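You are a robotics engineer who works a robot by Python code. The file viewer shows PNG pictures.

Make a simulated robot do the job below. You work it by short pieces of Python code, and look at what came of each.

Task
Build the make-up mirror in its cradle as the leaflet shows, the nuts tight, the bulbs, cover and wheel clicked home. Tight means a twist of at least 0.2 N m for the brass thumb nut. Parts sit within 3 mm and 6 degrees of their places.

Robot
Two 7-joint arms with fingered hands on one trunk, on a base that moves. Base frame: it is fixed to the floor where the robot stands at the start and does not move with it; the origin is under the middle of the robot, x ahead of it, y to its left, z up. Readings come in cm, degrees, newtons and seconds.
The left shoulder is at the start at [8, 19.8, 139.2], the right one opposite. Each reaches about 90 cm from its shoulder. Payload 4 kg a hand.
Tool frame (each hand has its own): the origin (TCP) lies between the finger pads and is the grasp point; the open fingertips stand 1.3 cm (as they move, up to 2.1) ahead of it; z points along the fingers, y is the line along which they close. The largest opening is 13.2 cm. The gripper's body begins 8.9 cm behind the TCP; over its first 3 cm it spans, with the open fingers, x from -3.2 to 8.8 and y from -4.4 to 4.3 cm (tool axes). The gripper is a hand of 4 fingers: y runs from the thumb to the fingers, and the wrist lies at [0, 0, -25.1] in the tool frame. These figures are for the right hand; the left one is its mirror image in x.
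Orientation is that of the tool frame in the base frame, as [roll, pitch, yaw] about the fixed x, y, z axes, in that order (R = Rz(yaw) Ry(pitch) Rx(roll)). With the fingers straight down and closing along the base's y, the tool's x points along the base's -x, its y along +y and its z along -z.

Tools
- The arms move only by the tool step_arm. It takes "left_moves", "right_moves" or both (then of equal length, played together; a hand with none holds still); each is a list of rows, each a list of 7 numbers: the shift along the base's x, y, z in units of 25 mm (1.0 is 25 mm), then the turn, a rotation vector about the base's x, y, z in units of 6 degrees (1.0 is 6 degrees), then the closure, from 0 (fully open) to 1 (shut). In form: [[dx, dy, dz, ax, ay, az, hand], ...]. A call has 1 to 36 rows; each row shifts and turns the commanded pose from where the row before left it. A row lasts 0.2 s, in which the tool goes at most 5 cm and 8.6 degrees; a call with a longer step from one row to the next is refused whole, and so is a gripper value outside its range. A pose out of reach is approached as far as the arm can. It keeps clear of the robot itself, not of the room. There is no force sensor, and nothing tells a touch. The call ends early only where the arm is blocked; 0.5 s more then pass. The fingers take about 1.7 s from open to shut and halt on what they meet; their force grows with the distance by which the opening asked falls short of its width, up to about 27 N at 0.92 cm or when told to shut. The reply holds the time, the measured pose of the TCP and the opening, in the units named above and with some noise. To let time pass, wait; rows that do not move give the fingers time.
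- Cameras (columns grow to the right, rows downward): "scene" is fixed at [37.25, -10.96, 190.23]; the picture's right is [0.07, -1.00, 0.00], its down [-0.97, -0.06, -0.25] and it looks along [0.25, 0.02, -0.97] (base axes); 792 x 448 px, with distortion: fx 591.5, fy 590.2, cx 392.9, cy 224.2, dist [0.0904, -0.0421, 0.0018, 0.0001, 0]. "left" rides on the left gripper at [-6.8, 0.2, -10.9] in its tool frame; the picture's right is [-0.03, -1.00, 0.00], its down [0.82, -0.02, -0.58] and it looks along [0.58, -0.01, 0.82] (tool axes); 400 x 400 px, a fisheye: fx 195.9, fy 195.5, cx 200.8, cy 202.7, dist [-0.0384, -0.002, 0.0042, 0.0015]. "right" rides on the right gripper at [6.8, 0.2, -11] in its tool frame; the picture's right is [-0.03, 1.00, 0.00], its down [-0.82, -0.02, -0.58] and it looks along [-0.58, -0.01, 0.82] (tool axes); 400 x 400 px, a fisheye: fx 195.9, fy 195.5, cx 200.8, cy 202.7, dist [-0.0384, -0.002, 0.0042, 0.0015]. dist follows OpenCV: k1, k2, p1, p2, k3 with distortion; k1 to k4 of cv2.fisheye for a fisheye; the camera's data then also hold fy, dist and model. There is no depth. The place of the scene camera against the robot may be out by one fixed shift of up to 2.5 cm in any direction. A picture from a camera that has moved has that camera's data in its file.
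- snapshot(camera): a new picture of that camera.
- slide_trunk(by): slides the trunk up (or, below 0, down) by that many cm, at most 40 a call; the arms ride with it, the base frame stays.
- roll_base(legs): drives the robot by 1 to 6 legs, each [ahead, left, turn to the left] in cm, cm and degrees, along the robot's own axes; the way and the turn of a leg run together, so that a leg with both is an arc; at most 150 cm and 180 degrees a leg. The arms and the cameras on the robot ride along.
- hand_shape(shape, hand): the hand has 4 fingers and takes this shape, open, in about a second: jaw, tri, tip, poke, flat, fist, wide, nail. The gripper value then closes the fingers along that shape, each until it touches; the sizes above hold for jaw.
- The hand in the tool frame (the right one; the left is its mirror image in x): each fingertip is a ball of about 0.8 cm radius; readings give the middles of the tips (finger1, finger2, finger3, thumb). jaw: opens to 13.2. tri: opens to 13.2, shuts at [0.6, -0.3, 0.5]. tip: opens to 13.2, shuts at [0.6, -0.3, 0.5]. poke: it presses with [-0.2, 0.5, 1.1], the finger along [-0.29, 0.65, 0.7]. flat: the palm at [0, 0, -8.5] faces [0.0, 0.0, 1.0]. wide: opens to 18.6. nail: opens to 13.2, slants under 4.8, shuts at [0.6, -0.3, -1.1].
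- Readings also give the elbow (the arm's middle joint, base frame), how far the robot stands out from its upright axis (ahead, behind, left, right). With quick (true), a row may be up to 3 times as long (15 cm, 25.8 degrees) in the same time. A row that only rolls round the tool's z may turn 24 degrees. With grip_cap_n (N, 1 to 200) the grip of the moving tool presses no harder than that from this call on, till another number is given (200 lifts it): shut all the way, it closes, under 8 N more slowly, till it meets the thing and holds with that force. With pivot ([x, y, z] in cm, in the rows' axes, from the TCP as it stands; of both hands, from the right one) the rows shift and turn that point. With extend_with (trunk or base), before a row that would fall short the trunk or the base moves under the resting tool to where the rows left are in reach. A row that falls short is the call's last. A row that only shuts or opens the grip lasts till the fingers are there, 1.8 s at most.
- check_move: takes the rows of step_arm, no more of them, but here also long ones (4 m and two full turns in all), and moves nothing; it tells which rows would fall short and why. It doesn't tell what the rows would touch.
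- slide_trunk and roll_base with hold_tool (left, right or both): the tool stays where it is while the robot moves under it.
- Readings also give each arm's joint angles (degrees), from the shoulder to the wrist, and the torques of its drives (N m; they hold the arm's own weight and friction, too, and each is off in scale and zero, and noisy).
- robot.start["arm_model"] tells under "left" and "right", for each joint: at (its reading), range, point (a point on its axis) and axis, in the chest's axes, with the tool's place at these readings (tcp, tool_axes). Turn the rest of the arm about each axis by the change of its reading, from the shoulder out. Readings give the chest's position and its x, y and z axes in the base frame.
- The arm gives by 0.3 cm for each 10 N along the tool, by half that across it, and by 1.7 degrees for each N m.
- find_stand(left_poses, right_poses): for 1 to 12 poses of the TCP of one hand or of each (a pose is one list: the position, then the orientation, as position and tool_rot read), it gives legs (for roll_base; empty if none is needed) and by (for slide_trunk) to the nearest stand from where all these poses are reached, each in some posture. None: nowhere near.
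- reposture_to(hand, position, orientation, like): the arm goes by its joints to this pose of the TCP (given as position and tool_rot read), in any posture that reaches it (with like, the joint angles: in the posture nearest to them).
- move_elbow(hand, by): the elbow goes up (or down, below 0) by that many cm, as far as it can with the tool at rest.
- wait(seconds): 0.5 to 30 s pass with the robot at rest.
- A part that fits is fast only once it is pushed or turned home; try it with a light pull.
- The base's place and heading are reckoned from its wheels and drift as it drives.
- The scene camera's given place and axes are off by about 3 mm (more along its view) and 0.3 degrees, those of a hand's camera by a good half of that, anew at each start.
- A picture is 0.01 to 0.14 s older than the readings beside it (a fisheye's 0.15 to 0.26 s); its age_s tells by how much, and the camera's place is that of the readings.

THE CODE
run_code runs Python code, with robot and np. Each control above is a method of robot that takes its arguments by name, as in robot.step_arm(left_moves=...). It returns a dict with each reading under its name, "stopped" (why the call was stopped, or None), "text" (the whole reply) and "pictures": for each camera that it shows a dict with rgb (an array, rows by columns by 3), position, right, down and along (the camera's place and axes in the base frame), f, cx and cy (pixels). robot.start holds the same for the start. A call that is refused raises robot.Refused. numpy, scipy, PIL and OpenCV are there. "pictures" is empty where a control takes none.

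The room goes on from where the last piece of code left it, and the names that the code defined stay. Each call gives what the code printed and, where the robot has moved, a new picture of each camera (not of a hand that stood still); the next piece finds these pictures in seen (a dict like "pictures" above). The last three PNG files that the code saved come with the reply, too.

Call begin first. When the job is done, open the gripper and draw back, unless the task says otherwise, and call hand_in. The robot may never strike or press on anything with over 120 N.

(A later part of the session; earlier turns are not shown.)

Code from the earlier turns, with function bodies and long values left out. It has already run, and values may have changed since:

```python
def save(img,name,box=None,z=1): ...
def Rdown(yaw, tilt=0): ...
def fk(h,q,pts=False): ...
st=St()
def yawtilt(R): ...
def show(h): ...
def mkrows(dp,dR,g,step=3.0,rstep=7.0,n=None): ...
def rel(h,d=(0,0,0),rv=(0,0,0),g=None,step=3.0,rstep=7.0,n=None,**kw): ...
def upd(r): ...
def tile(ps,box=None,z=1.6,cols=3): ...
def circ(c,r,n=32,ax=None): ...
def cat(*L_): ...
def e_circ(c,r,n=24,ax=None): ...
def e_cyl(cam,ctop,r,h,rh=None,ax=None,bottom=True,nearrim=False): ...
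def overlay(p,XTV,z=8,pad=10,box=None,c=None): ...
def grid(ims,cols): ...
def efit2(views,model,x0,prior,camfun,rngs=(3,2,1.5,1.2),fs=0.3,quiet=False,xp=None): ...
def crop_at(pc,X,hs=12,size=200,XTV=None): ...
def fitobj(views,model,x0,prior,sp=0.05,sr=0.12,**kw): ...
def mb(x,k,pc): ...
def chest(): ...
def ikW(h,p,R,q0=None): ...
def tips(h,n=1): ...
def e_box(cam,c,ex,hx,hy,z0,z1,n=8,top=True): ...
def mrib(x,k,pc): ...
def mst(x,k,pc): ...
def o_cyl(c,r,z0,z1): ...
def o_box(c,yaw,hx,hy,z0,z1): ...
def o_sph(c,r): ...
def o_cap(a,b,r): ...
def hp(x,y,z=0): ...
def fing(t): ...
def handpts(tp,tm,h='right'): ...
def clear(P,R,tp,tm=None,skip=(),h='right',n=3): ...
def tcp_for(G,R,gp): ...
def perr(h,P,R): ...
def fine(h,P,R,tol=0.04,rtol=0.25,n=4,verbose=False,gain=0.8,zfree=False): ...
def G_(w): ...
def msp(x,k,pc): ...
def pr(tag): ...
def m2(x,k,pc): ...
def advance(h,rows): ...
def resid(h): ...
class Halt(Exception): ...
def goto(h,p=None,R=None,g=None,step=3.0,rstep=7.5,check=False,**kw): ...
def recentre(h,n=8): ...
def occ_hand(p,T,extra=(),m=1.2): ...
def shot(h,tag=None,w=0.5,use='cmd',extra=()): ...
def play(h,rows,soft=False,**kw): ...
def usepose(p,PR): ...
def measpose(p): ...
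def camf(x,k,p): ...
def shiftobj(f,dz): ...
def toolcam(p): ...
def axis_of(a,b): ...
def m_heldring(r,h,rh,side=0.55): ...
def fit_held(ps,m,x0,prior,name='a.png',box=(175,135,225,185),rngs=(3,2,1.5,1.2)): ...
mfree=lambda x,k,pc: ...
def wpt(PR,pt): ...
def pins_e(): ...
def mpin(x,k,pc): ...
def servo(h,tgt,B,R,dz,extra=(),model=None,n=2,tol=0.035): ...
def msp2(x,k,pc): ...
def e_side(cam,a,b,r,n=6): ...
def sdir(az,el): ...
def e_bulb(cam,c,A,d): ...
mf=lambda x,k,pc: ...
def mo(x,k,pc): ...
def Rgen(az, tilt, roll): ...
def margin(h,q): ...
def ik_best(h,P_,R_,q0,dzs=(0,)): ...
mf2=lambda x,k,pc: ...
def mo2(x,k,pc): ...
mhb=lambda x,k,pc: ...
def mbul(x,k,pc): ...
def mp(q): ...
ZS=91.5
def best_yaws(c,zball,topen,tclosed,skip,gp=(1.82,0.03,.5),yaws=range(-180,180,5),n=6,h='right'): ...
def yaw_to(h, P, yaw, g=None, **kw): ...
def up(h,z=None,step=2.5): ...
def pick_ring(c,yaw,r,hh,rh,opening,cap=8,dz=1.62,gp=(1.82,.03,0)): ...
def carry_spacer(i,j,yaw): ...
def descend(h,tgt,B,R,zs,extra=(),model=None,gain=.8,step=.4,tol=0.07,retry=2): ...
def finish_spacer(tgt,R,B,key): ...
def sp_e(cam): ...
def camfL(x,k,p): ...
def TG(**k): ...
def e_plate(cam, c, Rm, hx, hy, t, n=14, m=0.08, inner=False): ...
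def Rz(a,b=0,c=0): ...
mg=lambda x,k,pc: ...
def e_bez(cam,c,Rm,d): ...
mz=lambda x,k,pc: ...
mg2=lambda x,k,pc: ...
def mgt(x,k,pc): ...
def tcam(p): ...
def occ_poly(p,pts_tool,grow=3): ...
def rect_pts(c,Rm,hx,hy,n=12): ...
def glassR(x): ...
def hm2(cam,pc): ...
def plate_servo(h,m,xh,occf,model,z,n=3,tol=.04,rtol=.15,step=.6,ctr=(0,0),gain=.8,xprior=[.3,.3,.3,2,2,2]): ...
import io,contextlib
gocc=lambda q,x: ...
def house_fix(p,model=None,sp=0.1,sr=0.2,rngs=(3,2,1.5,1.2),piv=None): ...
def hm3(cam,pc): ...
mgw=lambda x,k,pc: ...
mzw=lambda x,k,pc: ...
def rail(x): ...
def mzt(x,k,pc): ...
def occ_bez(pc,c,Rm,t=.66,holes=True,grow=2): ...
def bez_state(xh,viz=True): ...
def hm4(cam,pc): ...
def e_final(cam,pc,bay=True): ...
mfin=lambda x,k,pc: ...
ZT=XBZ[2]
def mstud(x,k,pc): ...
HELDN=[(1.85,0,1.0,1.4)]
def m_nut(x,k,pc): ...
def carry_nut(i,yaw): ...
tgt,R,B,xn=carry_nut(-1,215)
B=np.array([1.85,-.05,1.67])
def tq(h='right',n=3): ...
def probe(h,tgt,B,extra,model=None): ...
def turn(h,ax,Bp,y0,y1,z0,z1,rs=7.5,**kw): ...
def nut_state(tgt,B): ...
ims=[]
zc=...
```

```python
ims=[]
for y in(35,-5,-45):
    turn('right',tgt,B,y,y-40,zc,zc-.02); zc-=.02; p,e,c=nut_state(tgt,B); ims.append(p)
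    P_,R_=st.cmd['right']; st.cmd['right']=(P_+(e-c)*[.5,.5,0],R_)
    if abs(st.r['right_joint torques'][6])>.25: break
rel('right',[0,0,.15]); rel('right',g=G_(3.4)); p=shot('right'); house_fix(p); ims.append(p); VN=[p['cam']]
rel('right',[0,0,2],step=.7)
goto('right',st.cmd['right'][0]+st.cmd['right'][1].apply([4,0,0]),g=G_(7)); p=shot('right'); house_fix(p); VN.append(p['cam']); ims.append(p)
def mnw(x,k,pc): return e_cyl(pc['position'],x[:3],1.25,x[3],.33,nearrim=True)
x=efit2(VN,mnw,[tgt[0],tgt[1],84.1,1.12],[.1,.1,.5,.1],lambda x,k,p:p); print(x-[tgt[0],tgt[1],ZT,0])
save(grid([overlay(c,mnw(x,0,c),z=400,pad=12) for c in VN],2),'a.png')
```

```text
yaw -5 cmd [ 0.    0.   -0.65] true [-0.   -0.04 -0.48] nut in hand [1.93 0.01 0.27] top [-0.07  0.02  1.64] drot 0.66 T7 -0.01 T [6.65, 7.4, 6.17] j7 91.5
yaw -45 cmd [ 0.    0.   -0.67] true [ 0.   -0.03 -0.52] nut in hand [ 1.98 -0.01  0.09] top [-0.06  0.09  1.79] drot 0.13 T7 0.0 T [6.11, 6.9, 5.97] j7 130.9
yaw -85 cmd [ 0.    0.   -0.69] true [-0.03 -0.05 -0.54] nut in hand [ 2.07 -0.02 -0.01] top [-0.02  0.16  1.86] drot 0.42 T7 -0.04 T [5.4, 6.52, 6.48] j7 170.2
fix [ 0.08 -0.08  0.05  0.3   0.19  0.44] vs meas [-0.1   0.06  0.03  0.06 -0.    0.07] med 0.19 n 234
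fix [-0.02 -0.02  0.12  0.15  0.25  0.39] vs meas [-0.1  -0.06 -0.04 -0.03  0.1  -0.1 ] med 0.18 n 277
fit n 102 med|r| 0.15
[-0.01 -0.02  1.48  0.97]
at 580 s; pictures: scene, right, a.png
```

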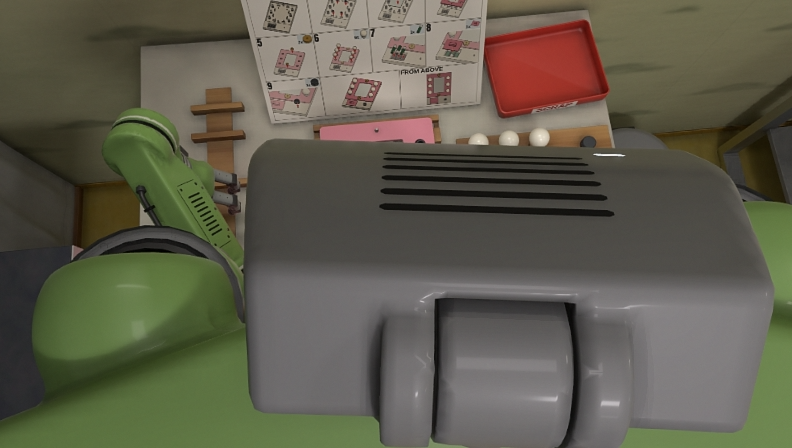

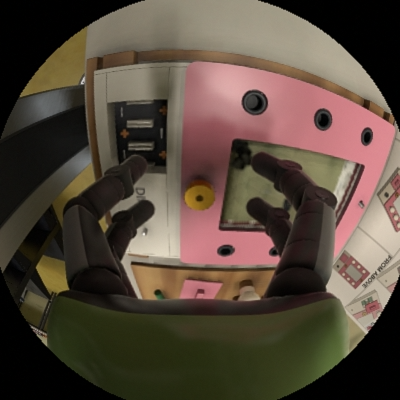

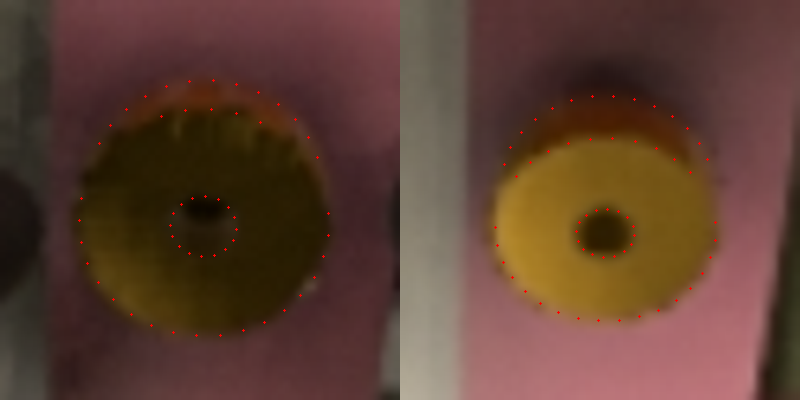

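```python
BN=np.array([1.83,0.0,.55])
def nut_z(tgt,z0):
    p=shot('right')
    with contextlib.redirect_stdout(io.StringIO()): house_fix(p)
    c=dict(p['cam']); x=efit2([c],mnw,[tgt[0],tgt[1],z0,1.05],[.015,.015,.3,.03],lambda x,k,p:p,quiet=True)
    e=wpt(p['true'],BN)-wpt(p['tool'],BN)
    return x[2],e,p
def stroke(tgt,ztop,y0,y1,cap=12,seg_=45,feed=.09,thr=.13):
    h='right'; log=[]
    turn(h,tgt,BN,st.yaw[h],y0,ztop,ztop,rs=8.4)
    z,e,p=nut_z(tgt,ztop); P_,R_=st.cmd[h]; st.cmd[h]=(P_+e*.8,R_); print('nut top above frame %.2f'%(z-ZT),'e',e)
    ztop=max(z,ZT+1.1); goto(h,tcp_for([tgt[0],tgt[1],ztop],Rdown(y0),BN),Rdown(y0))
    rel(h,g=1,grip_cap_n=cap); y=y0; tight=False
    while y>y1+1:
        yn=max(y1,y-seg_); zn=max(ztop-feed*(y-yn)/360,ZT+1.08); turn(h,tgt,BN,y,yn,ztop,zn); y=yn; ztop=zn
        t7=st.r['right_joint torques'][6]; log.append(t7)
        if abs(t7)>thr: tight=True; break
    print('T7',log,'yaw',y,'j7',st.r['right_joint angles'][6])
    if not tight: rel(h,g=G_(3.4))
    return ztop,tight,p
goto('right',tcp_for([tgt[0],tgt[1],ZT+3.5],Rdown(-85),BN),Rdown(-85),g=G_(3.4)); goto('right',tcp_for([tgt[0],tgt[1],ZT+1.48],Rdown(-85),BN),Rdown(-85),step=.6)
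ztop=ZT+1.48; ims=[]
for k in range(3):
    ztop,tight,p=stroke(tgt,ztop,235,-75); ims.append(p)
    if tight: break
save(tile(ims,box=(165,125,235,195),z=4,cols=4),'a.png')
```

```text
nut top above frame 1.54 e [-0.08 -0.03  0.12]
T7 [-0.01, -0.02, 0.06, 0.02, 0.07, 0.06, 0.03] yaw -75 j7 159.9
nut top above frame 1.43 e [-0.1   0.05  0.15]
T7 [0.0, -0.03, 0.03, 0.03, 0.09, 0.05, 0.11] yaw -75 j7 160.0
nut top above frame 1.35 e [ 0.02 -0.02  0.18]
T7 [-0.05, -0.03, 0.07, 0.01, 0.09, 0.06, 0.04] yaw -75 j7 161.0
at 654 s; pictures: scene, right, a.png
```

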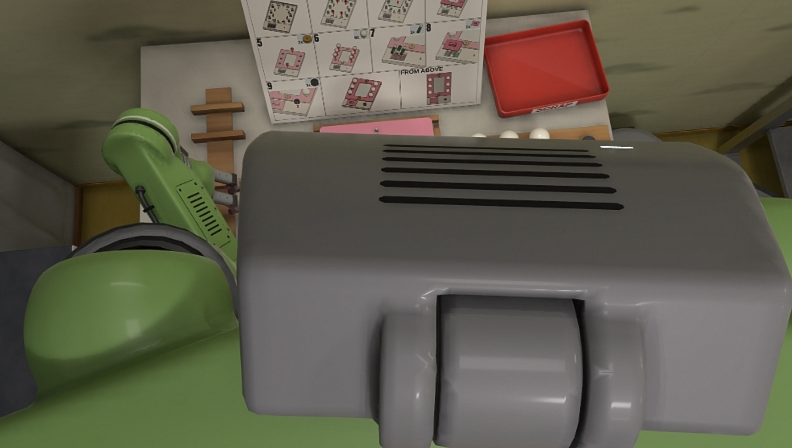

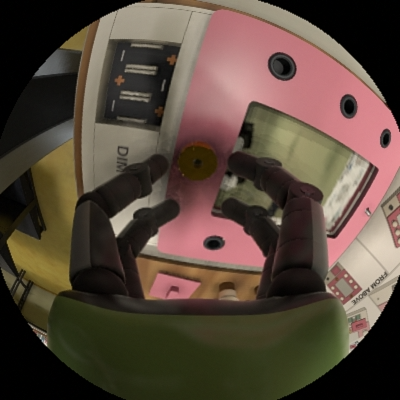

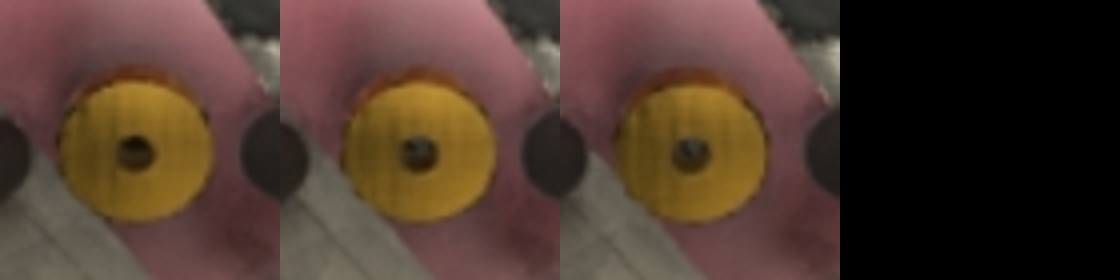

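```python
_play=play
def play(h,rows,soft=False,**kw):
    A=np.array(rows,float); C=np.round(np.cumsum(A[:,:6],0),2); A[:,:6]=np.round(np.diff(np.vstack([np.zeros(6),C]),axis=0),2)
    return _play(h,A.tolist(),soft=soft,**kw)
ims=[]
for k in range(3):
    ztop,tight,p=stroke(tgt,ztop,235,-75,thr=.16); ims.append(p)
    if tight: break
print(tight)
save(tile(ims,box=(165,125,235,195),z=4,cols=4),'a.png')
```

```text
nut top above frame 1.27 e [-0.03 -0.16 -0.02]
T7 [0.02, -0.01, 0.01, 0.12, 0.1, 0.0, 0.13] yaw -75 j7 160.7
nut top above frame 1.21 e [0.04 0.07 0.06]
T7 [0.14, 0.08, 0.09, 0.13, 0.17] yaw 10 j7 78.1
True
at 696 s; pictures: scene, right, a.png
```

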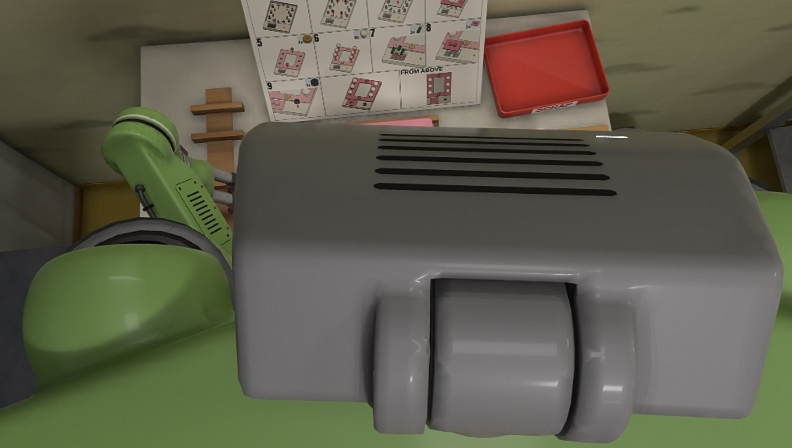

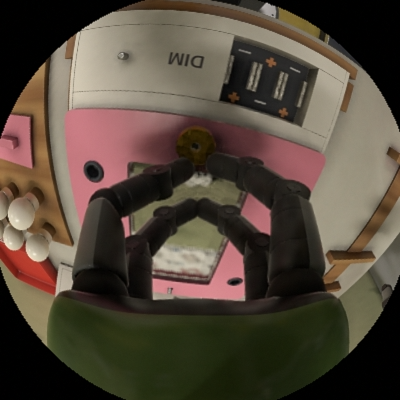

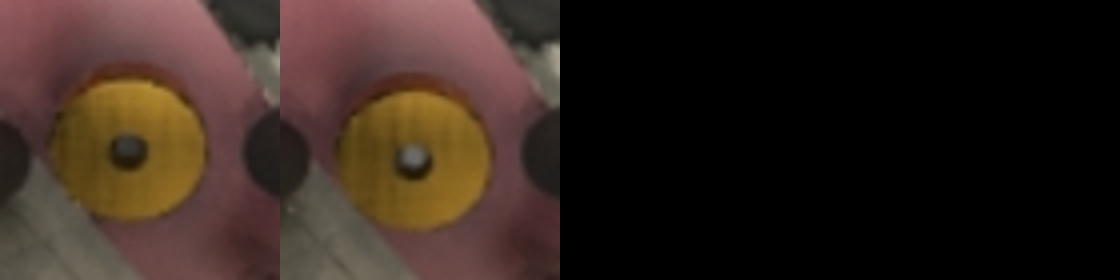

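```python
p=shot('right'); print(p['dev'],p['tips'],st.r['right_joint angles'],st.r['right_joint torques'],st.r['chest position'],st.r['chest axes'])
house_fix(p,rngs=(5,3,2,1.5,1.2)); print(wpt(p['true'],BN)-tgt)
save(overlay(p['cam'],cat(st.hm(p['cam']['position'],p['cam']),mnw([tgt[0],tgt[1],ZT+1.15,1.1],0,p['cam'])),z=4,box=(50,0,350,290)),'a.png')
```

```text
[ 0.99  0.33  0.53  0.07 -0.88  0.66] [[ 1.73  1.22  0.18]
 [-1.9   0.25  0.49]
 [-1.75 -0.72  0.49]
 [ 1.63 -1.03  0.23]] [-43.7, -14.4, 22.7, 93.3, 135.3, 125.5, 78.1] [-3.16, -1.67, 0.52, 1.42, 2.25, 3.89, 0.1] [33.77, -14.69, 139.92] [[0.9891, 0.1473, -0.0033], [-0.1474, 0.9891, -0.0014], [0.0031, 0.0018, 1.0]]
fix [ 1.05  0.34  0.5   0.2  -0.79  0.74] vs meas [ 0.05  0.   -0.03  0.13  0.09  0.08] med 0.19 n 202
[1.05 0.31 0.91]
at 697 s; pictures: scene, a.png
```

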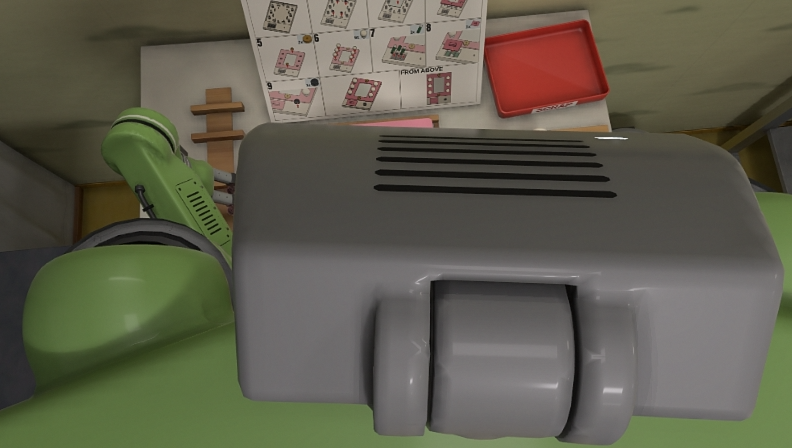

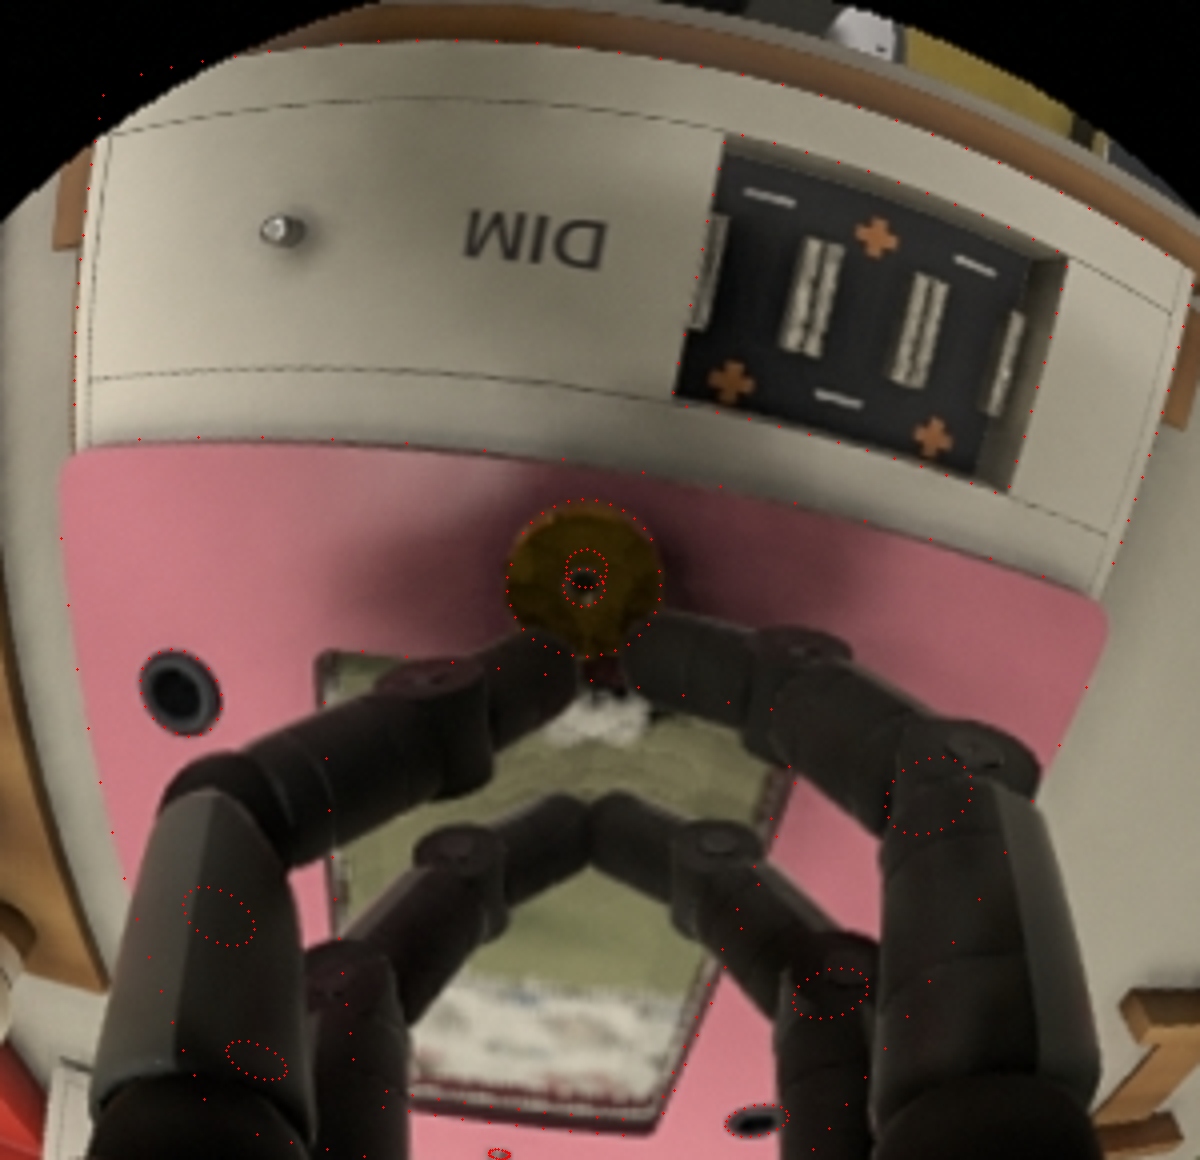

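```python
rel('right',[0,0,.5]); rel('right',g=G_(3.6)); rel('right',[0,0,1.5],step=.7); p=shot('right'); print(p['dev'],st.r['right_joint torques'],st.r['chest position'])
house_fix(p); st.cmd['right']=p['true']; VN=[p['cam']]
goto('right',tcp_for([tgt[0]-4.5,tgt[1],ZT+3],Rdown(10),BN),Rdown(10),g=G_(7)); p=shot('right'); house_fix(p); VN.append(p['cam'])
x=efit2(VN,mnw,[tgt[0],tgt[1],ZT+1.15,1.1],[.1,.1,.5,.1],lambda x,k,p:p); print(x-[tgt[0],tgt[1],ZT,0])
save(grid([overlay(c,mnw(x,0,c),z=400,pad=12) for c in VN],2),'a.png')
```

```text
[ 0.18  0.06 -0.13 -0.04  0.17  0.62] [-0.63, 7.76, 7.89, 6.57, 0.14, -0.02, -0.09] [33.47, -14.87, 139.95]
fix [ 0.29  0.11 -0.07  0.01  0.18  0.65] vs meas [0.11 0.05 0.06 0.05 0.01 0.03] med 0.20 n 247
fix [-0.07  0.11  0.1  -0.04  0.27  0.11] vs meas [ 0.16  0.08  0.01  0.03  0.12 -0.15] med 0.20 n 196
fit n 101 med|r| 0.20
[ 0.02 -0.01  1.14  1.  ]
at 702 s; pictures: scene, right, a.png
```

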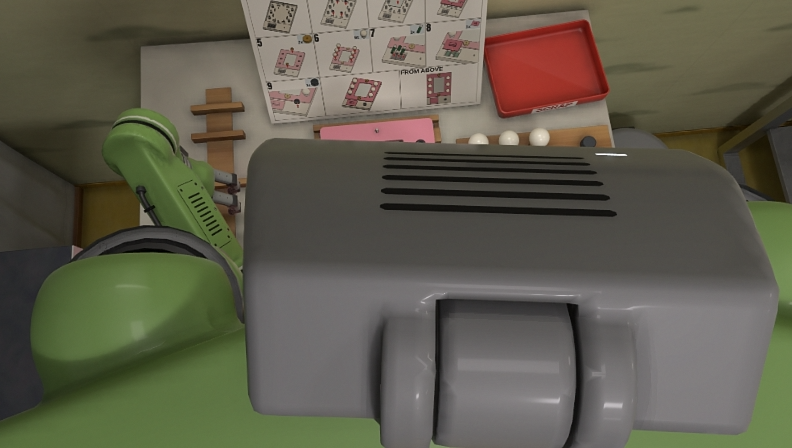

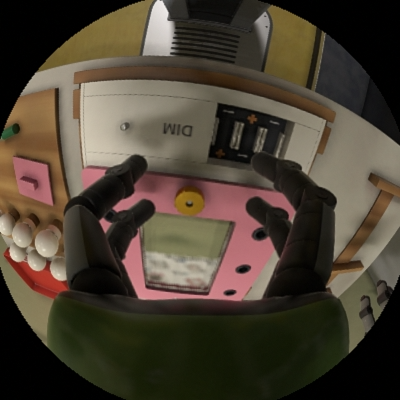

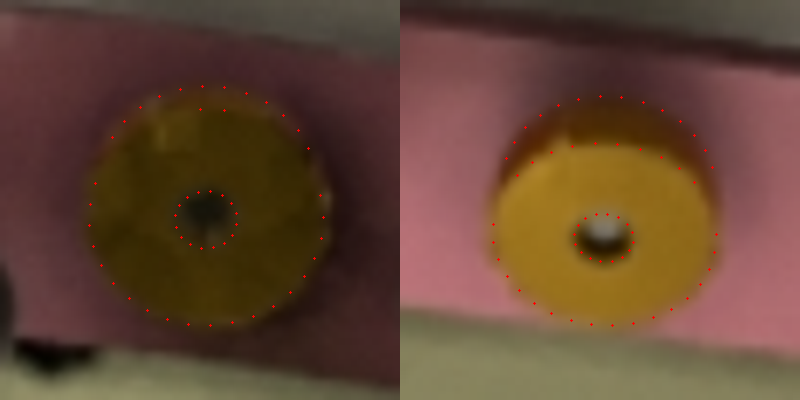

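```python
st.cmd['right']=p['true']
def seat_on_nut(tgt,yaw,ztop):
    h='right'; R=Rdown(yaw)
    goto(h,tcp_for([tgt[0],tgt[1],ZT+3],st.cmd[h][1],BN),g=G_(3.3)); turn(h,tgt,BN,st.yaw[h],yaw,ZT+3,ZT+3,rs=8.4)
    for dz in(.5,.1,0):
        goto(h,tcp_for([tgt[0],tgt[1],ztop+dz],R,BN),R,step=.7); z,e,p=nut_z(tgt,ZT+1.15); P_,R_=st.cmd[h]
        if dz>0: st.cmd[h]=(P_+e*.8,R_)
        print('e',e,'nut %.2f'%(z-ZT))
    return p
def twist(tgt,ztop,n,dy=8,tmax=.33):
    h='right'; base=tq(h,3); print('base',base[4:]); out=[]
    for i in range(n):
        y=st.yaw[h]; turn(h,tgt,BN,y,y-dy,ztop,ztop,rs=4); T=tq(h,2); e=resid(h)
        print('yaw',y-dy,'T567',T[4:],'resid',e[[0,1,2,5]],'tips',np.array(st.r['right_fingertips'])[[0,3]].ravel()); out.append(T[6])
        if np.linalg.norm(e[:3])>.55 or abs(T[6])>tmax: break
    return out
p=seat_on_nut(tgt,90,ZT+1.05); print('free',tq()[4:])
rel('right',g=1,grip_cap_n=200); pa=shot('right')
out=twist(tgt,ZT+1.05,8); pb=shot('right')
save(tile([p,pa,pb],box=(165,125,235,195),z=6,cols=3),'a.png')
```

```text
e [0.03 0.04 0.01] nut 1.16
e [-0.03  0.    0.  ] nut 1.15
e [ 0.04 -0.04 -0.03] nut 1.13
free [ 0.15 -0.04  0.01]
base [ 0.31 -0.1   0.07]
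yaw 82 T567 [ 0.84 -0.07  0.12] resid [ 0.01 -0.39 -0.02 -0.01] tips [ 1.82  1.8   0.51  1.88 -1.58  0.5 ]
yaw 74 T567 [ 0.98 -0.21  0.16] resid [-0.06 -0.31 -0.12  0.07] tips [ 1.84  1.81  0.43  1.83 -1.67  0.47]
yaw 66 T567 [ 1.13 -0.15  0.28] resid [-0.2  -0.4  -0.09  0.61] tips [ 1.84  1.81  0.43  1.83 -1.67  0.47]
yaw 58 T567 [ 0.17 -0.43  0.23] resid [-0.13 -0.29 -0.07  0.59] tips [ 1.84  1.84  0.48  1.81 -1.61  0.52]
yaw 50 T567 [ 0.78 -0.35  0.17] resid [-0.21 -0.28 -0.15 -0.33] tips [ 1.74  1.53  0.36  1.91 -1.56  0.32]
yaw 42 T567 [ 0.21 -0.81  0.14] resid [-0.12 -0.47 -0.14  0.41] tips [ 1.74  1.53  0.36  1.82 -1.44  0.42]
yaw 34 T567 [-0.39 -2.08 -0.03] resid [-0.53 -0.48 -0.14 -0.11] tips [ 1.75  1.31  0.24  1.95 -1.23  0.28]
at 726 s; pictures: scene, right, a.png
```

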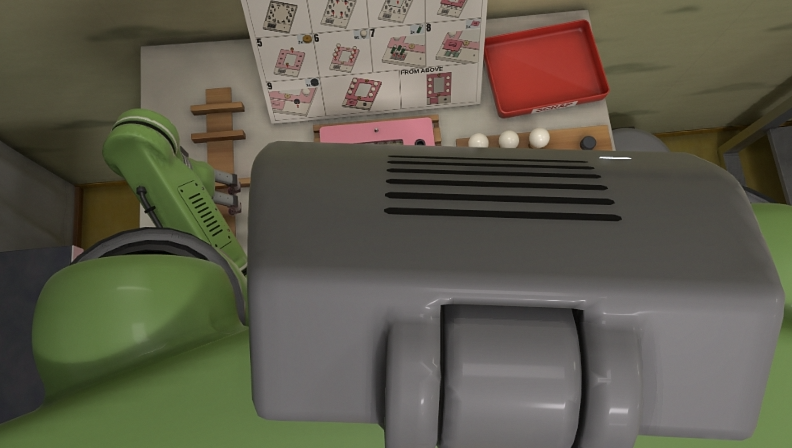

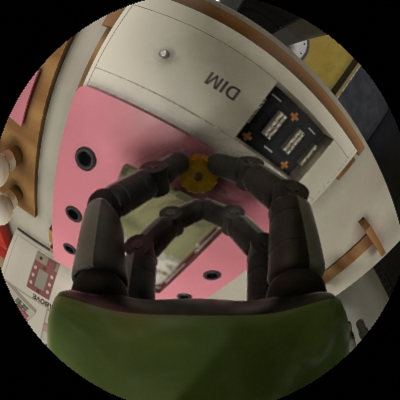

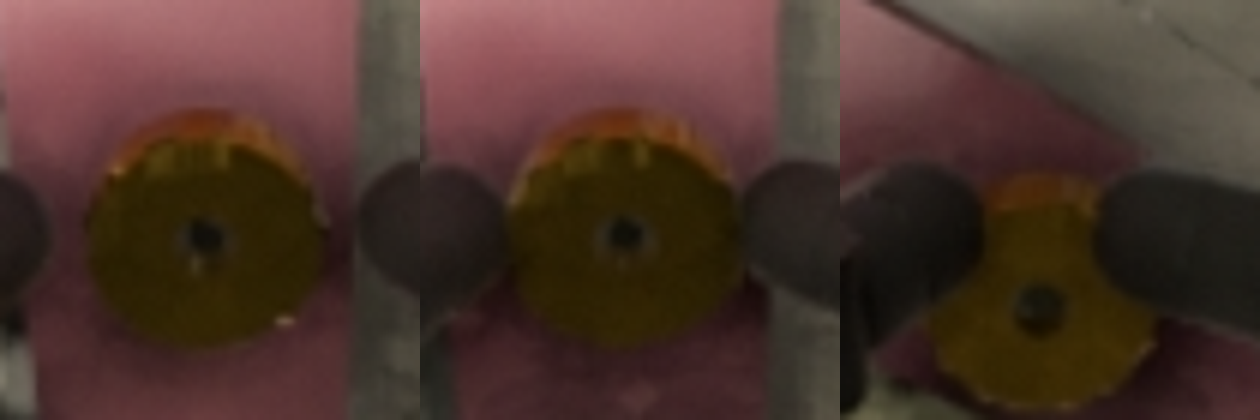

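```python
qn=np.array(st.r['right_joint angles'])
rel('right',g=G_(3.6)); rel('right',[0,0,1.5],step=.7)
def wrench(h,q,dT,pt,use=(4,5,6)):
    T,A,Ps,Ax=fk(h,q,True); c,Ac=chest(); Ps=Ps@Ac.T+c; Ax=Ax@Ac.T
    # drive torque needed to exert force F (N) at pt and a moment Mz (N m) on the world
    M=np.array([[*np.cross(Ax[i],(np.array(pt)-Ps[i])/100)[:2],Ax[i][2]] for i in use])
    return np.linalg.lstsq(M,np.array(dT),rcond=None)[0]
base=np.array([.15,-.04,.0])
for y,T in((90,[.31,-.1,.07]),(82,[.84,-.07,.12]),(74,[.98,-.21,.16]),(66,[1.13,-.15,.28]),(58,[.17,-.43,.23]),(50,[.78,-.35,.17]),(42,[.21,-.81,.14]),(34,[-.39,-2.08,-.03])):
    R_=Rdown(y); P_=tcp_for([tgt[0],tgt[1],ZT+1.05],R_,BN); q_,_=ikW('right',P_,R_,qn)
    print(y,wrench('right',q_,np.array(T)-base,[tgt[0],tgt[1],ZT+1]))
T=[]
for i in range(10): upd(robot.wait(seconds=.5)); T.append(st.r['right_joint torques'])
print(np.mean(T,0),np.std(T,0))
```

```text
90 [ 0.34  1.37 -0.08]
82 [ 0.17  4.3  -0.11]
74 [ 0.86  5.84 -0.15]
66 [ 0.88  6.8  -0.24]
58 [ 2.2   2.61 -0.24]
50 [ 1.69  5.43 -0.13]
42 [ 3.75  4.21 -0.13]
34 [9.12 5.89 0.03]
[-0.34  7.37  8.11  6.64  0.16 -0.03  0.02] [0.2  0.19 0.19 0.23 0.04 0.03 0.03]
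at 734 s; pictures: scene, right
```

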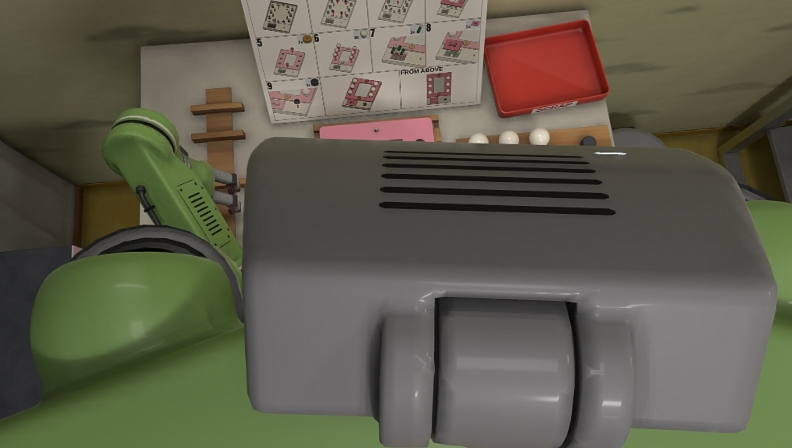

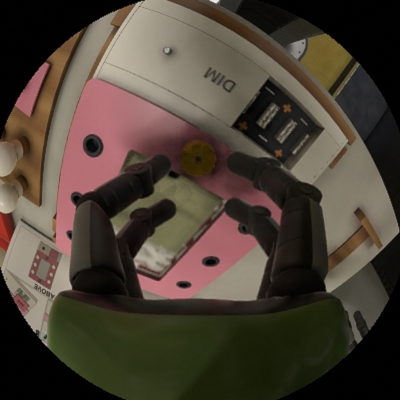

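```python
def wrench_full(h,dT,pt):
    q=np.array(st.r[h+'_joint angles']); T,A,Ps,Ax=fk(h,q,True); c,Ac=chest(); Ps=Ps@Ac.T+c; Ax=Ax@Ac.T
    M=np.array([[*np.cross(Ax[i],(np.array(pt)-Ps[i])/100),Ax[i][2]] for i in range(7)]); w=1/np.array([.6,.7,.7,.6,.07,.07,.025])
    return np.linalg.lstsq(M*w[:,None],np.array(dT)*w,rcond=None)[0]
h='right'; p=shot(h); house_fix(p); st.cmd[h]=p['true']
turn(h,tgt,BN,st.yaw[h],90,ZT+3,ZT+3,rs=8.4); R=Rdown(90); rel(h,g=G_(0.55))
BT=np.array([1.8,0,1.55]); NT=np.array([tgt[0],tgt[1],ZT+1.14])
ims,e=descend(h,NT,BT,R,[.5,.2],step=.5,tol=.05); base=tq(h,4); print(base,st.r['right_fingertips'])
for dz in(-.1,-.4,-.7,-1.0):
    goto(h,tcp_for(NT+[0,0,dz],R,BT),R,step=.15); T=tq(h,2); p,e,c=probe(h,NT,BT,()); ims.append(p)
    print(dz,'true',e,'wrench',wrench_full(h,T-base,NT),p['tips'][[0,3]].ravel())
save(tile(ims,box=(165,125,235,195),z=4,cols=3),'a.png')
```

```text
fix [-0.23 -0.09 -0.06  0.03 -0.05 -0.09] vs meas [ 0.03 -0.03  0.03 -0.06 -0.08  0.03] med 0.15 n 211
 dz 0.5 err [ 0.04  0.08 -0.03] med 0.19
 dz 0.5 err [-0.01 -0.09  0.01] med 0.19
 dz 0.5 err [-0.01 -0.   -0.03] med 0.17
 dz 0.2 err [-0.05  0.03  0.  ] med 0.17
 dz 0.2 err [ 0.02 -0.05  0.03] med 0.20
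 dz 0.2 err [ 0.09 -0.01 -0.05] med 0.20
[-0.53  7.2   8.29  6.74  0.16 -0.04  0.01] [[1.79, 1.1, 0.56], [-1.79, 1.07, 0.53], [-1.86, -1.07, 0.47], [1.79, -1.0, 0.46]]
-0.1 true [ 0.05 -0.07  0.02] wrench [-0.17 -0.97 -1.18  0.03] [ 1.78  1.03  0.51  1.75 -1.11  0.55]
-0.4 true [0.04 0.02 0.01] wrench [-0.24  1.38 -8.86 -0.04] [ 1.78  1.03  0.51  1.69 -1.05  0.49]
-0.7 true [ 0.05  0.02 -0.01] wrench [  1.09   2.38 -16.41  -0.03] [ 1.78  1.03  0.51  1.79 -0.97  0.48]
-1.0 true [0.07 0.03 0.01] wrench [  1.18   4.33 -24.2   -0.03] [ 1.78  1.03  0.51  1.79 -0.97  0.48]
at 755 s; pictures: scene, right, a.png
```

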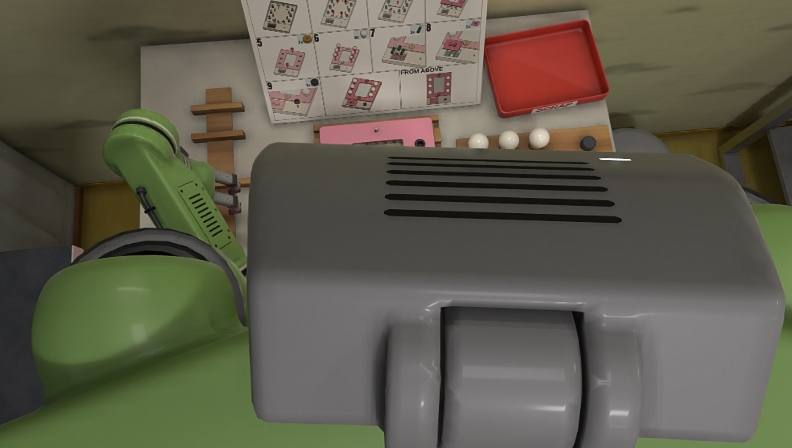

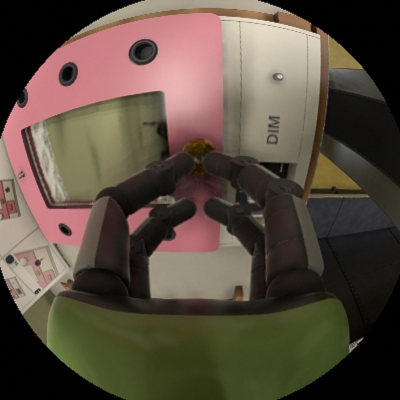

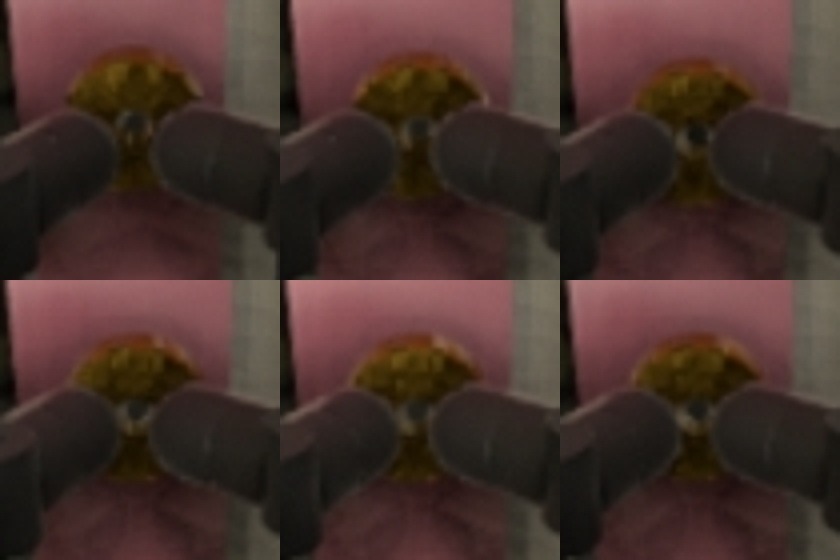

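```python
def press_twist(NT,dz,n,dy,base,tmax=.42):
    h='right'; out=[]
    for i in range(n):
        y=st.yaw[h]; turn(h,NT,BT,y,y-dy,NT[2]+dz,NT[2]+dz,rs=4); T=(np.array(st.r[h+'_joint torques'])+2*tq(h,2))/3; w=wrench_full(h,T-base,NT); e=resid(h)
        print('yaw',y-dy,'wrench',w,'T7 %.2f'%T[6],'resid',e[[0,1,2,5]],'tips',np.array(st.r['right_fingertips'])[[0,3]].ravel()); out.append(w[3])
        if np.linalg.norm(e[:2])>.6 or abs(w[3])>tmax: break
    return out
goto(h,tcp_for(NT+[0,0,-1.6],R,BT),R,step=.15); print(wrench_full(h,tq(h,2)-base,NT)); pa=shot(h)
out=press_twist(NT,-1.6,7,6,base); pb=shot(h)
save(tile([pa,pb],box=(165,125,235,195),z=6,cols=2),'a.png')
```

```text
[  3.26   7.68 -38.67  -0.06]
yaw 84 wrench [  2.2    5.43 -37.67  -0.11] T7 0.07 resid [-0.02  0.05  1.55  0.39] tips [ 1.89  1.03  0.43  1.85 -1.07  0.49]
yaw 78 wrench [  2.38   2.06 -35.77  -0.17] T7 0.14 resid [ 0.15  0.13  1.56 -0.01] tips [ 1.83  1.06  0.45  1.77 -0.94  0.45]
yaw 72 wrench [  3.34   2.08 -36.67  -0.15] T7 0.11 resid [ 0.1   0.08  1.6  -0.01] tips [ 1.83  1.06  0.45  1.9  -1.14  0.51]
yaw 66 wrench [  2.36   4.22 -39.25  -0.18] T7 0.18 resid [0.1  0.2  1.66 0.19] tips [ 1.8   1.19  0.51  1.92 -1.13  0.56]
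yaw 60 wrench [  2.14   4.23 -38.03  -0.19] T7 0.20 resid [0.04 0.2  1.64 0.19] tips [ 1.8   1.19  0.51  1.8  -1.09  0.52]
yaw 54 wrench [  3.11   3.66 -40.11  -0.2 ] T7 0.19 resid [ 0.09  0.15  1.58 -0.01] tips [ 1.74  1.08  0.55  1.89 -1.08  0.57]
yaw 48 wrench [  1.19   1.88 -36.45  -0.22] T7 0.23 resid [0.18 0.09 1.62 0.39] tips [ 1.74  1.08  0.55  1.74 -1.08  0.4 ]
at 772 s; pictures: scene, right, a.png
```

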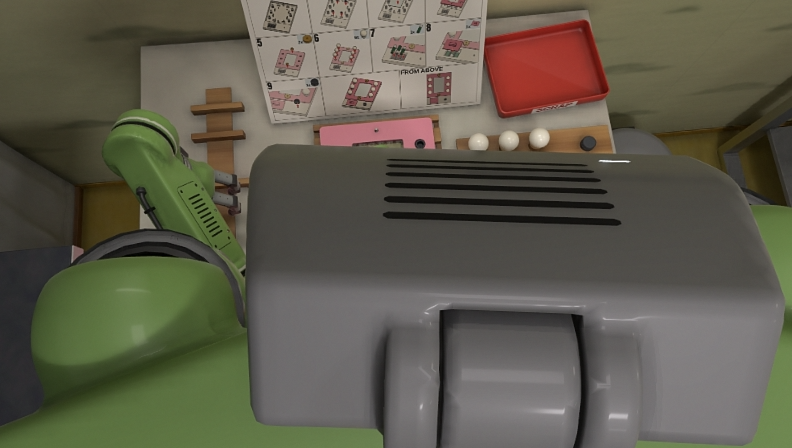

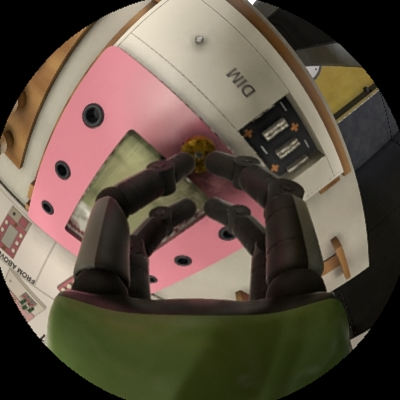

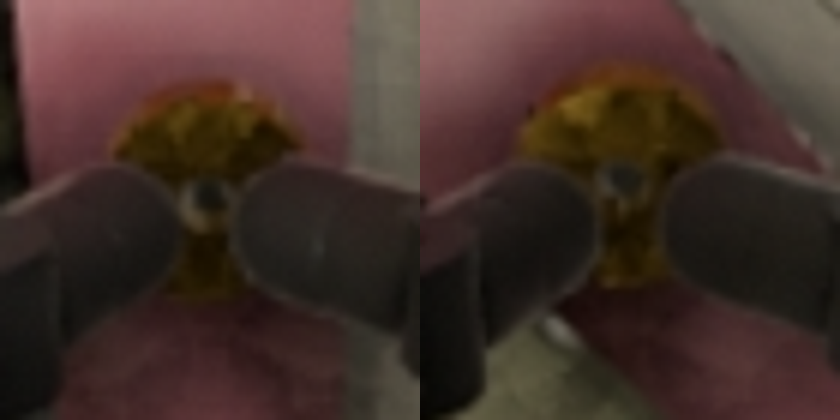

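```python
out=press_twist(NT,-1.6,8,8,base,tmax=.36); pb=shot(h)
save(tile([pa,pb],box=(165,125,235,195),z=6,cols=2),'a.png')
```

```text
yaw 40 wrench [  3.28   1.86 -39.05  -0.14] T7 0.12 resid [0.15 0.2  1.62 0.13] tips [ 1.84  1.09  0.52  1.89 -1.07  0.46]
yaw 32 wrench [  3.46   1.11 -38.05  -0.23] T7 0.21 resid [0.12 0.15 1.64 0.11] tips [ 1.84  1.09  0.52  1.78 -1.04  0.47]
yaw 24 wrench [  0.52   3.21 -39.73  -0.15] T7 0.21 resid [0.1  0.19 1.46 0.59] tips [ 1.86  1.09  0.46  1.78 -0.98  0.4 ]
yaw 16 wrench [ -2.45   2.24 -36.16  -0.08] T7 0.14 resid [0.28 0.32 1.7  0.23] tips [ 1.78  1.03  0.46  1.94 -0.96  0.58]
yaw 8 wrench [ -1.8    1.15 -37.39  -0.21] T7 0.24 resid [0.27 0.21 1.52 0.3 ] tips [ 1.78  1.09  0.47  1.84 -0.97  0.48]
yaw 0 wrench [ -1.81   3.48 -39.07  -0.17] T7 0.24 resid [0.27 0.25 1.62 0.29] tips [ 1.78  0.96  0.61  1.91 -1.07  0.51]
yaw -8 wrench [ -1.96   2.92 -39.56  -0.15] T7 0.21 resid [0.45 0.25 1.66 0.62] tips [ 1.81  1.03  0.49  1.82 -1.03  0.47]
yaw -16 wrench [ -3.33   3.68 -37.94  -0.17] T7 0.25 resid [0.3  0.33 1.67 0.7 ] tips [ 1.76  1.01  0.55  1.92 -0.95  0.49]
at 787 s; pictures: scene, right, a.png
```

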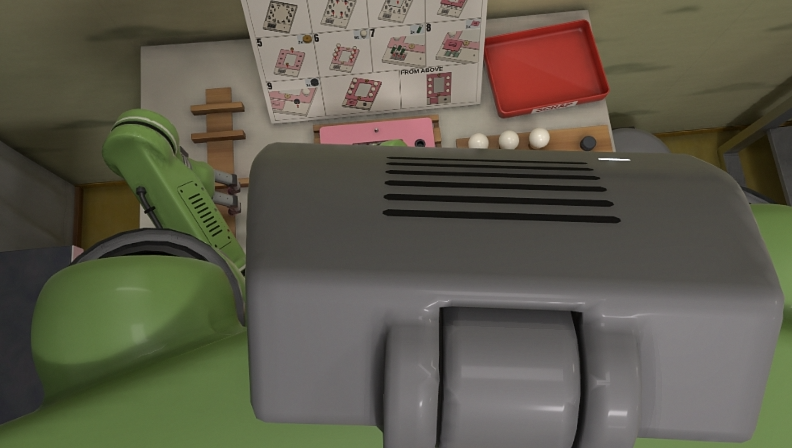

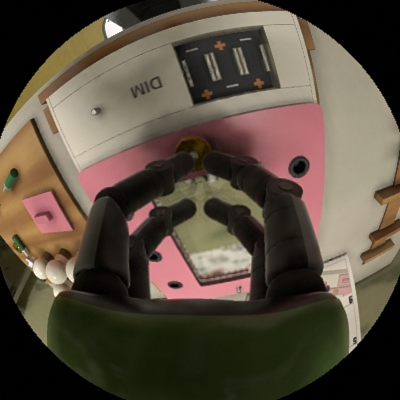

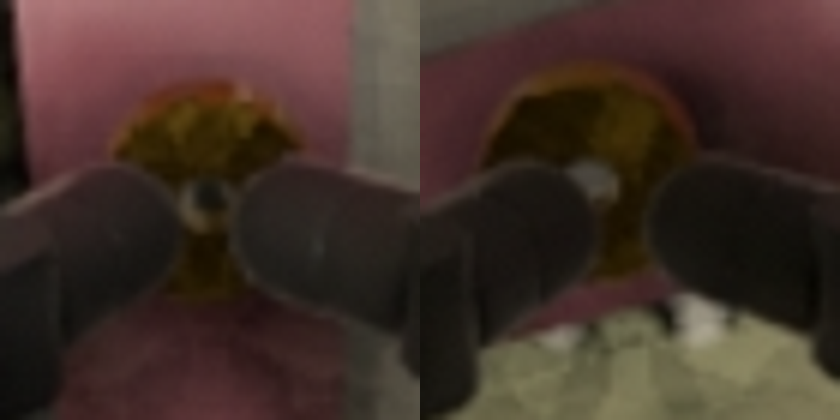

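```python
def press_tighten(NT,yaw,dzp=-2.4,n=4,dy=6):
    h='right'; R=Rdown(yaw)
    rel(h,g=G_(0.7)); ims,e=descend(h,NT,BT,R,[.5,.2],step=.5,tol=.06,retry=1); base=tq(h,4)
    for dz in(-.6,dzp*.6,dzp):
        goto(h,tcp_for(NT+[0,0,dz],R,BT),R,step=.2); w=wrench_full(h,tq(h,1)-base,NT); print(dz,w)
        assert w[2]>-85
        P_,R_=st.cmd[h]; st.cmd[h]=(P_+np.r_[w[:2]/25,0],R_)
    goto(h,tcp_for(NT+[0,0,dzp],R,BT),R); print('ready',wrench_full(h,tq(h,2)-base,NT)); pa=shot(h)
    out=press_twist(NT,dzp,n,dy,base,tmax=.45); pb=shot(h)
    rel(h,[0,0,-dzp+1.5],step=.4); p=shot(h); house_fix(p); st.cmd[h]=p['true']
    save(tile([pa,pb,p],box=(165,115,235,195),z=6,cols=3),'a.png'); return out
rel(h,[0,0,3],step=.4); p=shot(h); house_fix(p); st.cmd[h]=p['true']
turn(h,NT,BT,st.yaw[h],60,NT[2]+1.5,NT[2]+1.5,rs=8.4)
out=press_tighten(NT,60)
```

```text
fix [ 0.2  -0.15 -0.01 -0.21 -0.25  0.19] vs meas [-0.   -0.    0.03 -0.1   0.12  0.01] med 0.17 n 241
 dz 0.5 err [-0.13  0.14 -0.03] med 0.18
 dz 0.5 err [-0.07  0.09  0.02] med 0.16
 dz 0.2 err [ 0.04  0.04 -0.02] med 0.17
-0.6 [  2.29   1.35 -12.4   -0.01]
-1.44 [ -3.18   6.81 -26.37   0.1 ]
-2.4 [ -4.75   7.44 -43.86   0.1 ]
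ready [ -3.3    1.94 -42.25   0.04]
yaw 54 wrench [ -3.33  -0.92 -38.53  -0.08] T7 0.12 resid [ 0.7  -0.34  1.78 -0.02] tips [ 1.79  0.52 -0.09  1.87 -0.6   0.13]
fix [ 0.18 -0.81  0.08  0.19  0.23 -0.17] vs meas [-0.03  0.07  0.    0.05  0.03  0.11] med 0.15 n 231
at 811 s; pictures: scene, right, a.png
```

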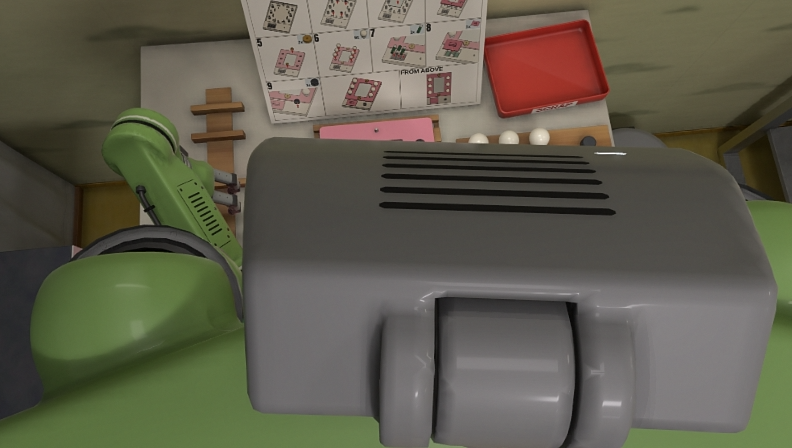

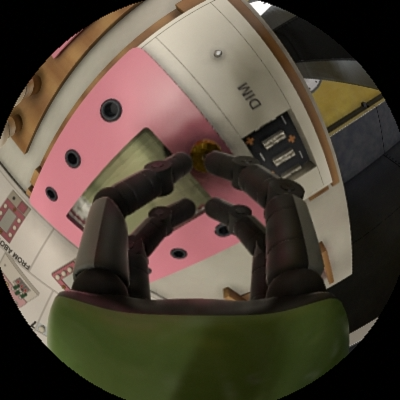

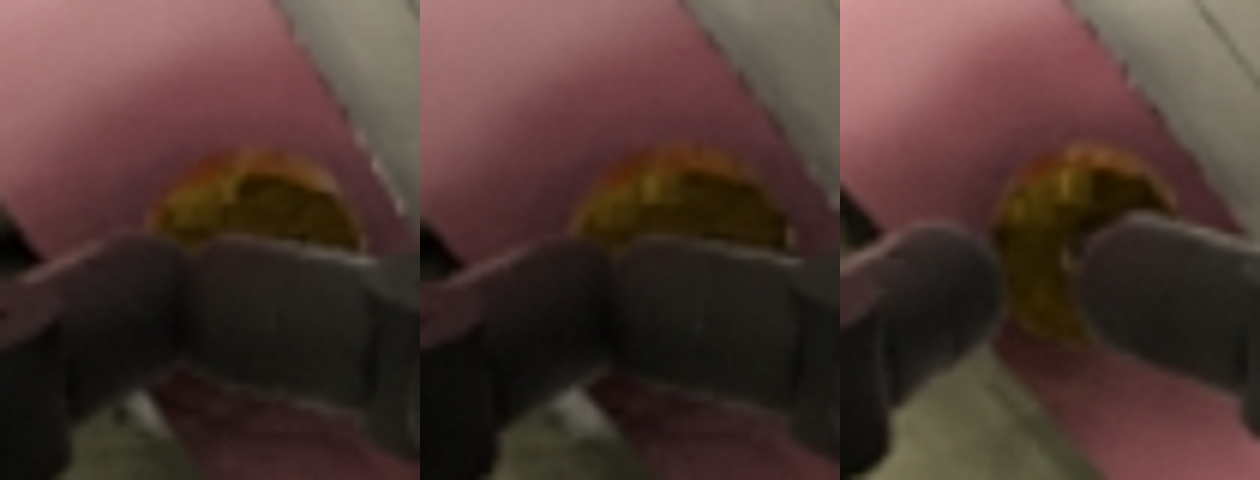

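```python
def pinch_twist(tgt,yaw,zt,n=3,dy=5,Bp=None,gopen=3.3):
    h='right'; R=Rdown(yaw); Bp=BN if Bp is None else Bp
    if abs(st.yaw[h]-yaw)>1: turn(h,tgt,Bp,st.yaw[h],yaw,ZT+zt+.15,ZT+zt+.15,rs=8.4)
    for k in range(3):
        goto(h,tcp_for([tgt[0],tgt[1],ZT+zt+.15],R,Bp),R,step=.5); p,e,c=probe(h,np.array([tgt[0],tgt[1],ZT+zt+.15]),Bp,())
        P_,R_=st.cmd[h]; st.cmd[h]=(P_+e*.8,R_)
        if np.linalg.norm(e)<.07: break
    base=tq(h,3); goto(h,tcp_for([tgt[0],tgt[1],ZT+zt],R,Bp),R)
    rel(h,g=1,grip_cap_n=200); pa=shot(h); print(' grip',wrench_full(h,tq(h,2)-base,tgt),pa['tips'][[0,3]].ravel()); out=[]
    for i in range(n):
        y=st.yaw[h]; turn(h,tgt,Bp,y,y-dy,ZT+zt,ZT+zt,rs=5); T=(np.array(st.r[h+'_joint torques'])+3*tq(h,3))/4; w=wrench_full(h,T-base,tgt); e=resid(h)
        print('  yaw',y-dy,'wrench',w,'T7 %.2f'%T[6],'tips',np.array(st.r['right_fingertips'])[[0,3]].ravel()); out.append(-w[3])
        if np.linalg.norm(w[:2])>8: break
    pb=shot(h); rel(h,g=G_(gopen)); return out,[pa,pb]
rel(h,[0,0,.5],g=G_(3.3)); goto(h,tcp_for([tgt[0],tgt[1],ZT+2.5],Rdown(54),BN),Rdown(54)); st.yaw[h]=54
o1,i1=pinch_twist(tgt,45,1.03,n=4)
rel(h,[0,0,2]); upd(robot.hand_shape(shape='jaw',hand=h)); st.grip[h]=0; rel(h,g=G_(3.3))
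o2,i2=pinch_twist(tgt,45,1.03,n=4)
save(tile(i1+i2,box=(165,125,235,195),z=5,cols=4),'a.png')
```

```text
grip [ 1.25  3.09  1.07 -0.02] [ 1.73  1.78  0.5   1.9  -1.88  0.51]
  yaw 40 wrench [ 3.86  3.41  0.09 -0.16] T7 0.15 tips [ 1.79  1.68  0.43  1.81 -1.66  0.42]
  yaw 35 wrench [ 2.87  0.47  0.75 -0.06] T7 0.04 tips [ 1.79  1.73  0.38  1.81 -1.66  0.42]
  yaw 30 wrench [ 2.89  0.44  1.53 -0.15] T7 0.13 tips [ 1.79  1.73  0.38  1.81 -1.66  0.42]
  yaw 25 wrench [ 2.26 -0.96  1.86 -0.19] T7 0.16 tips [ 1.79  1.73  0.38  1.65 -1.71  0.34]
 grip [1.56 2.5  1.2  0.03] [ 1.79  1.8   0.49  1.73 -1.91  0.52]
  yaw 40 wrench [ 2.09  2.37  2.9  -0.1 ] T7 0.14 tips [ 1.76  1.68  0.39  1.82 -1.74  0.4 ]
  yaw 35 wrench [ 1.67  1.39  2.1  -0.03] T7 0.06 tips [ 1.76  1.68  0.39  1.82 -1.74  0.4 ]
  yaw 30 wrench [ 2.73 -0.65  2.04 -0.12] T7 0.11 tips [ 1.76  1.68  0.39  1.77 -1.72  0.4 ]
  yaw 25 wrench [ 1.47 -0.56  1.58 -0.19] T7 0.20 tips [ 1.76  1.68  0.39  1.77 -1.72  0.4 ]
at 851 s; pictures: scene, right, a.png
```

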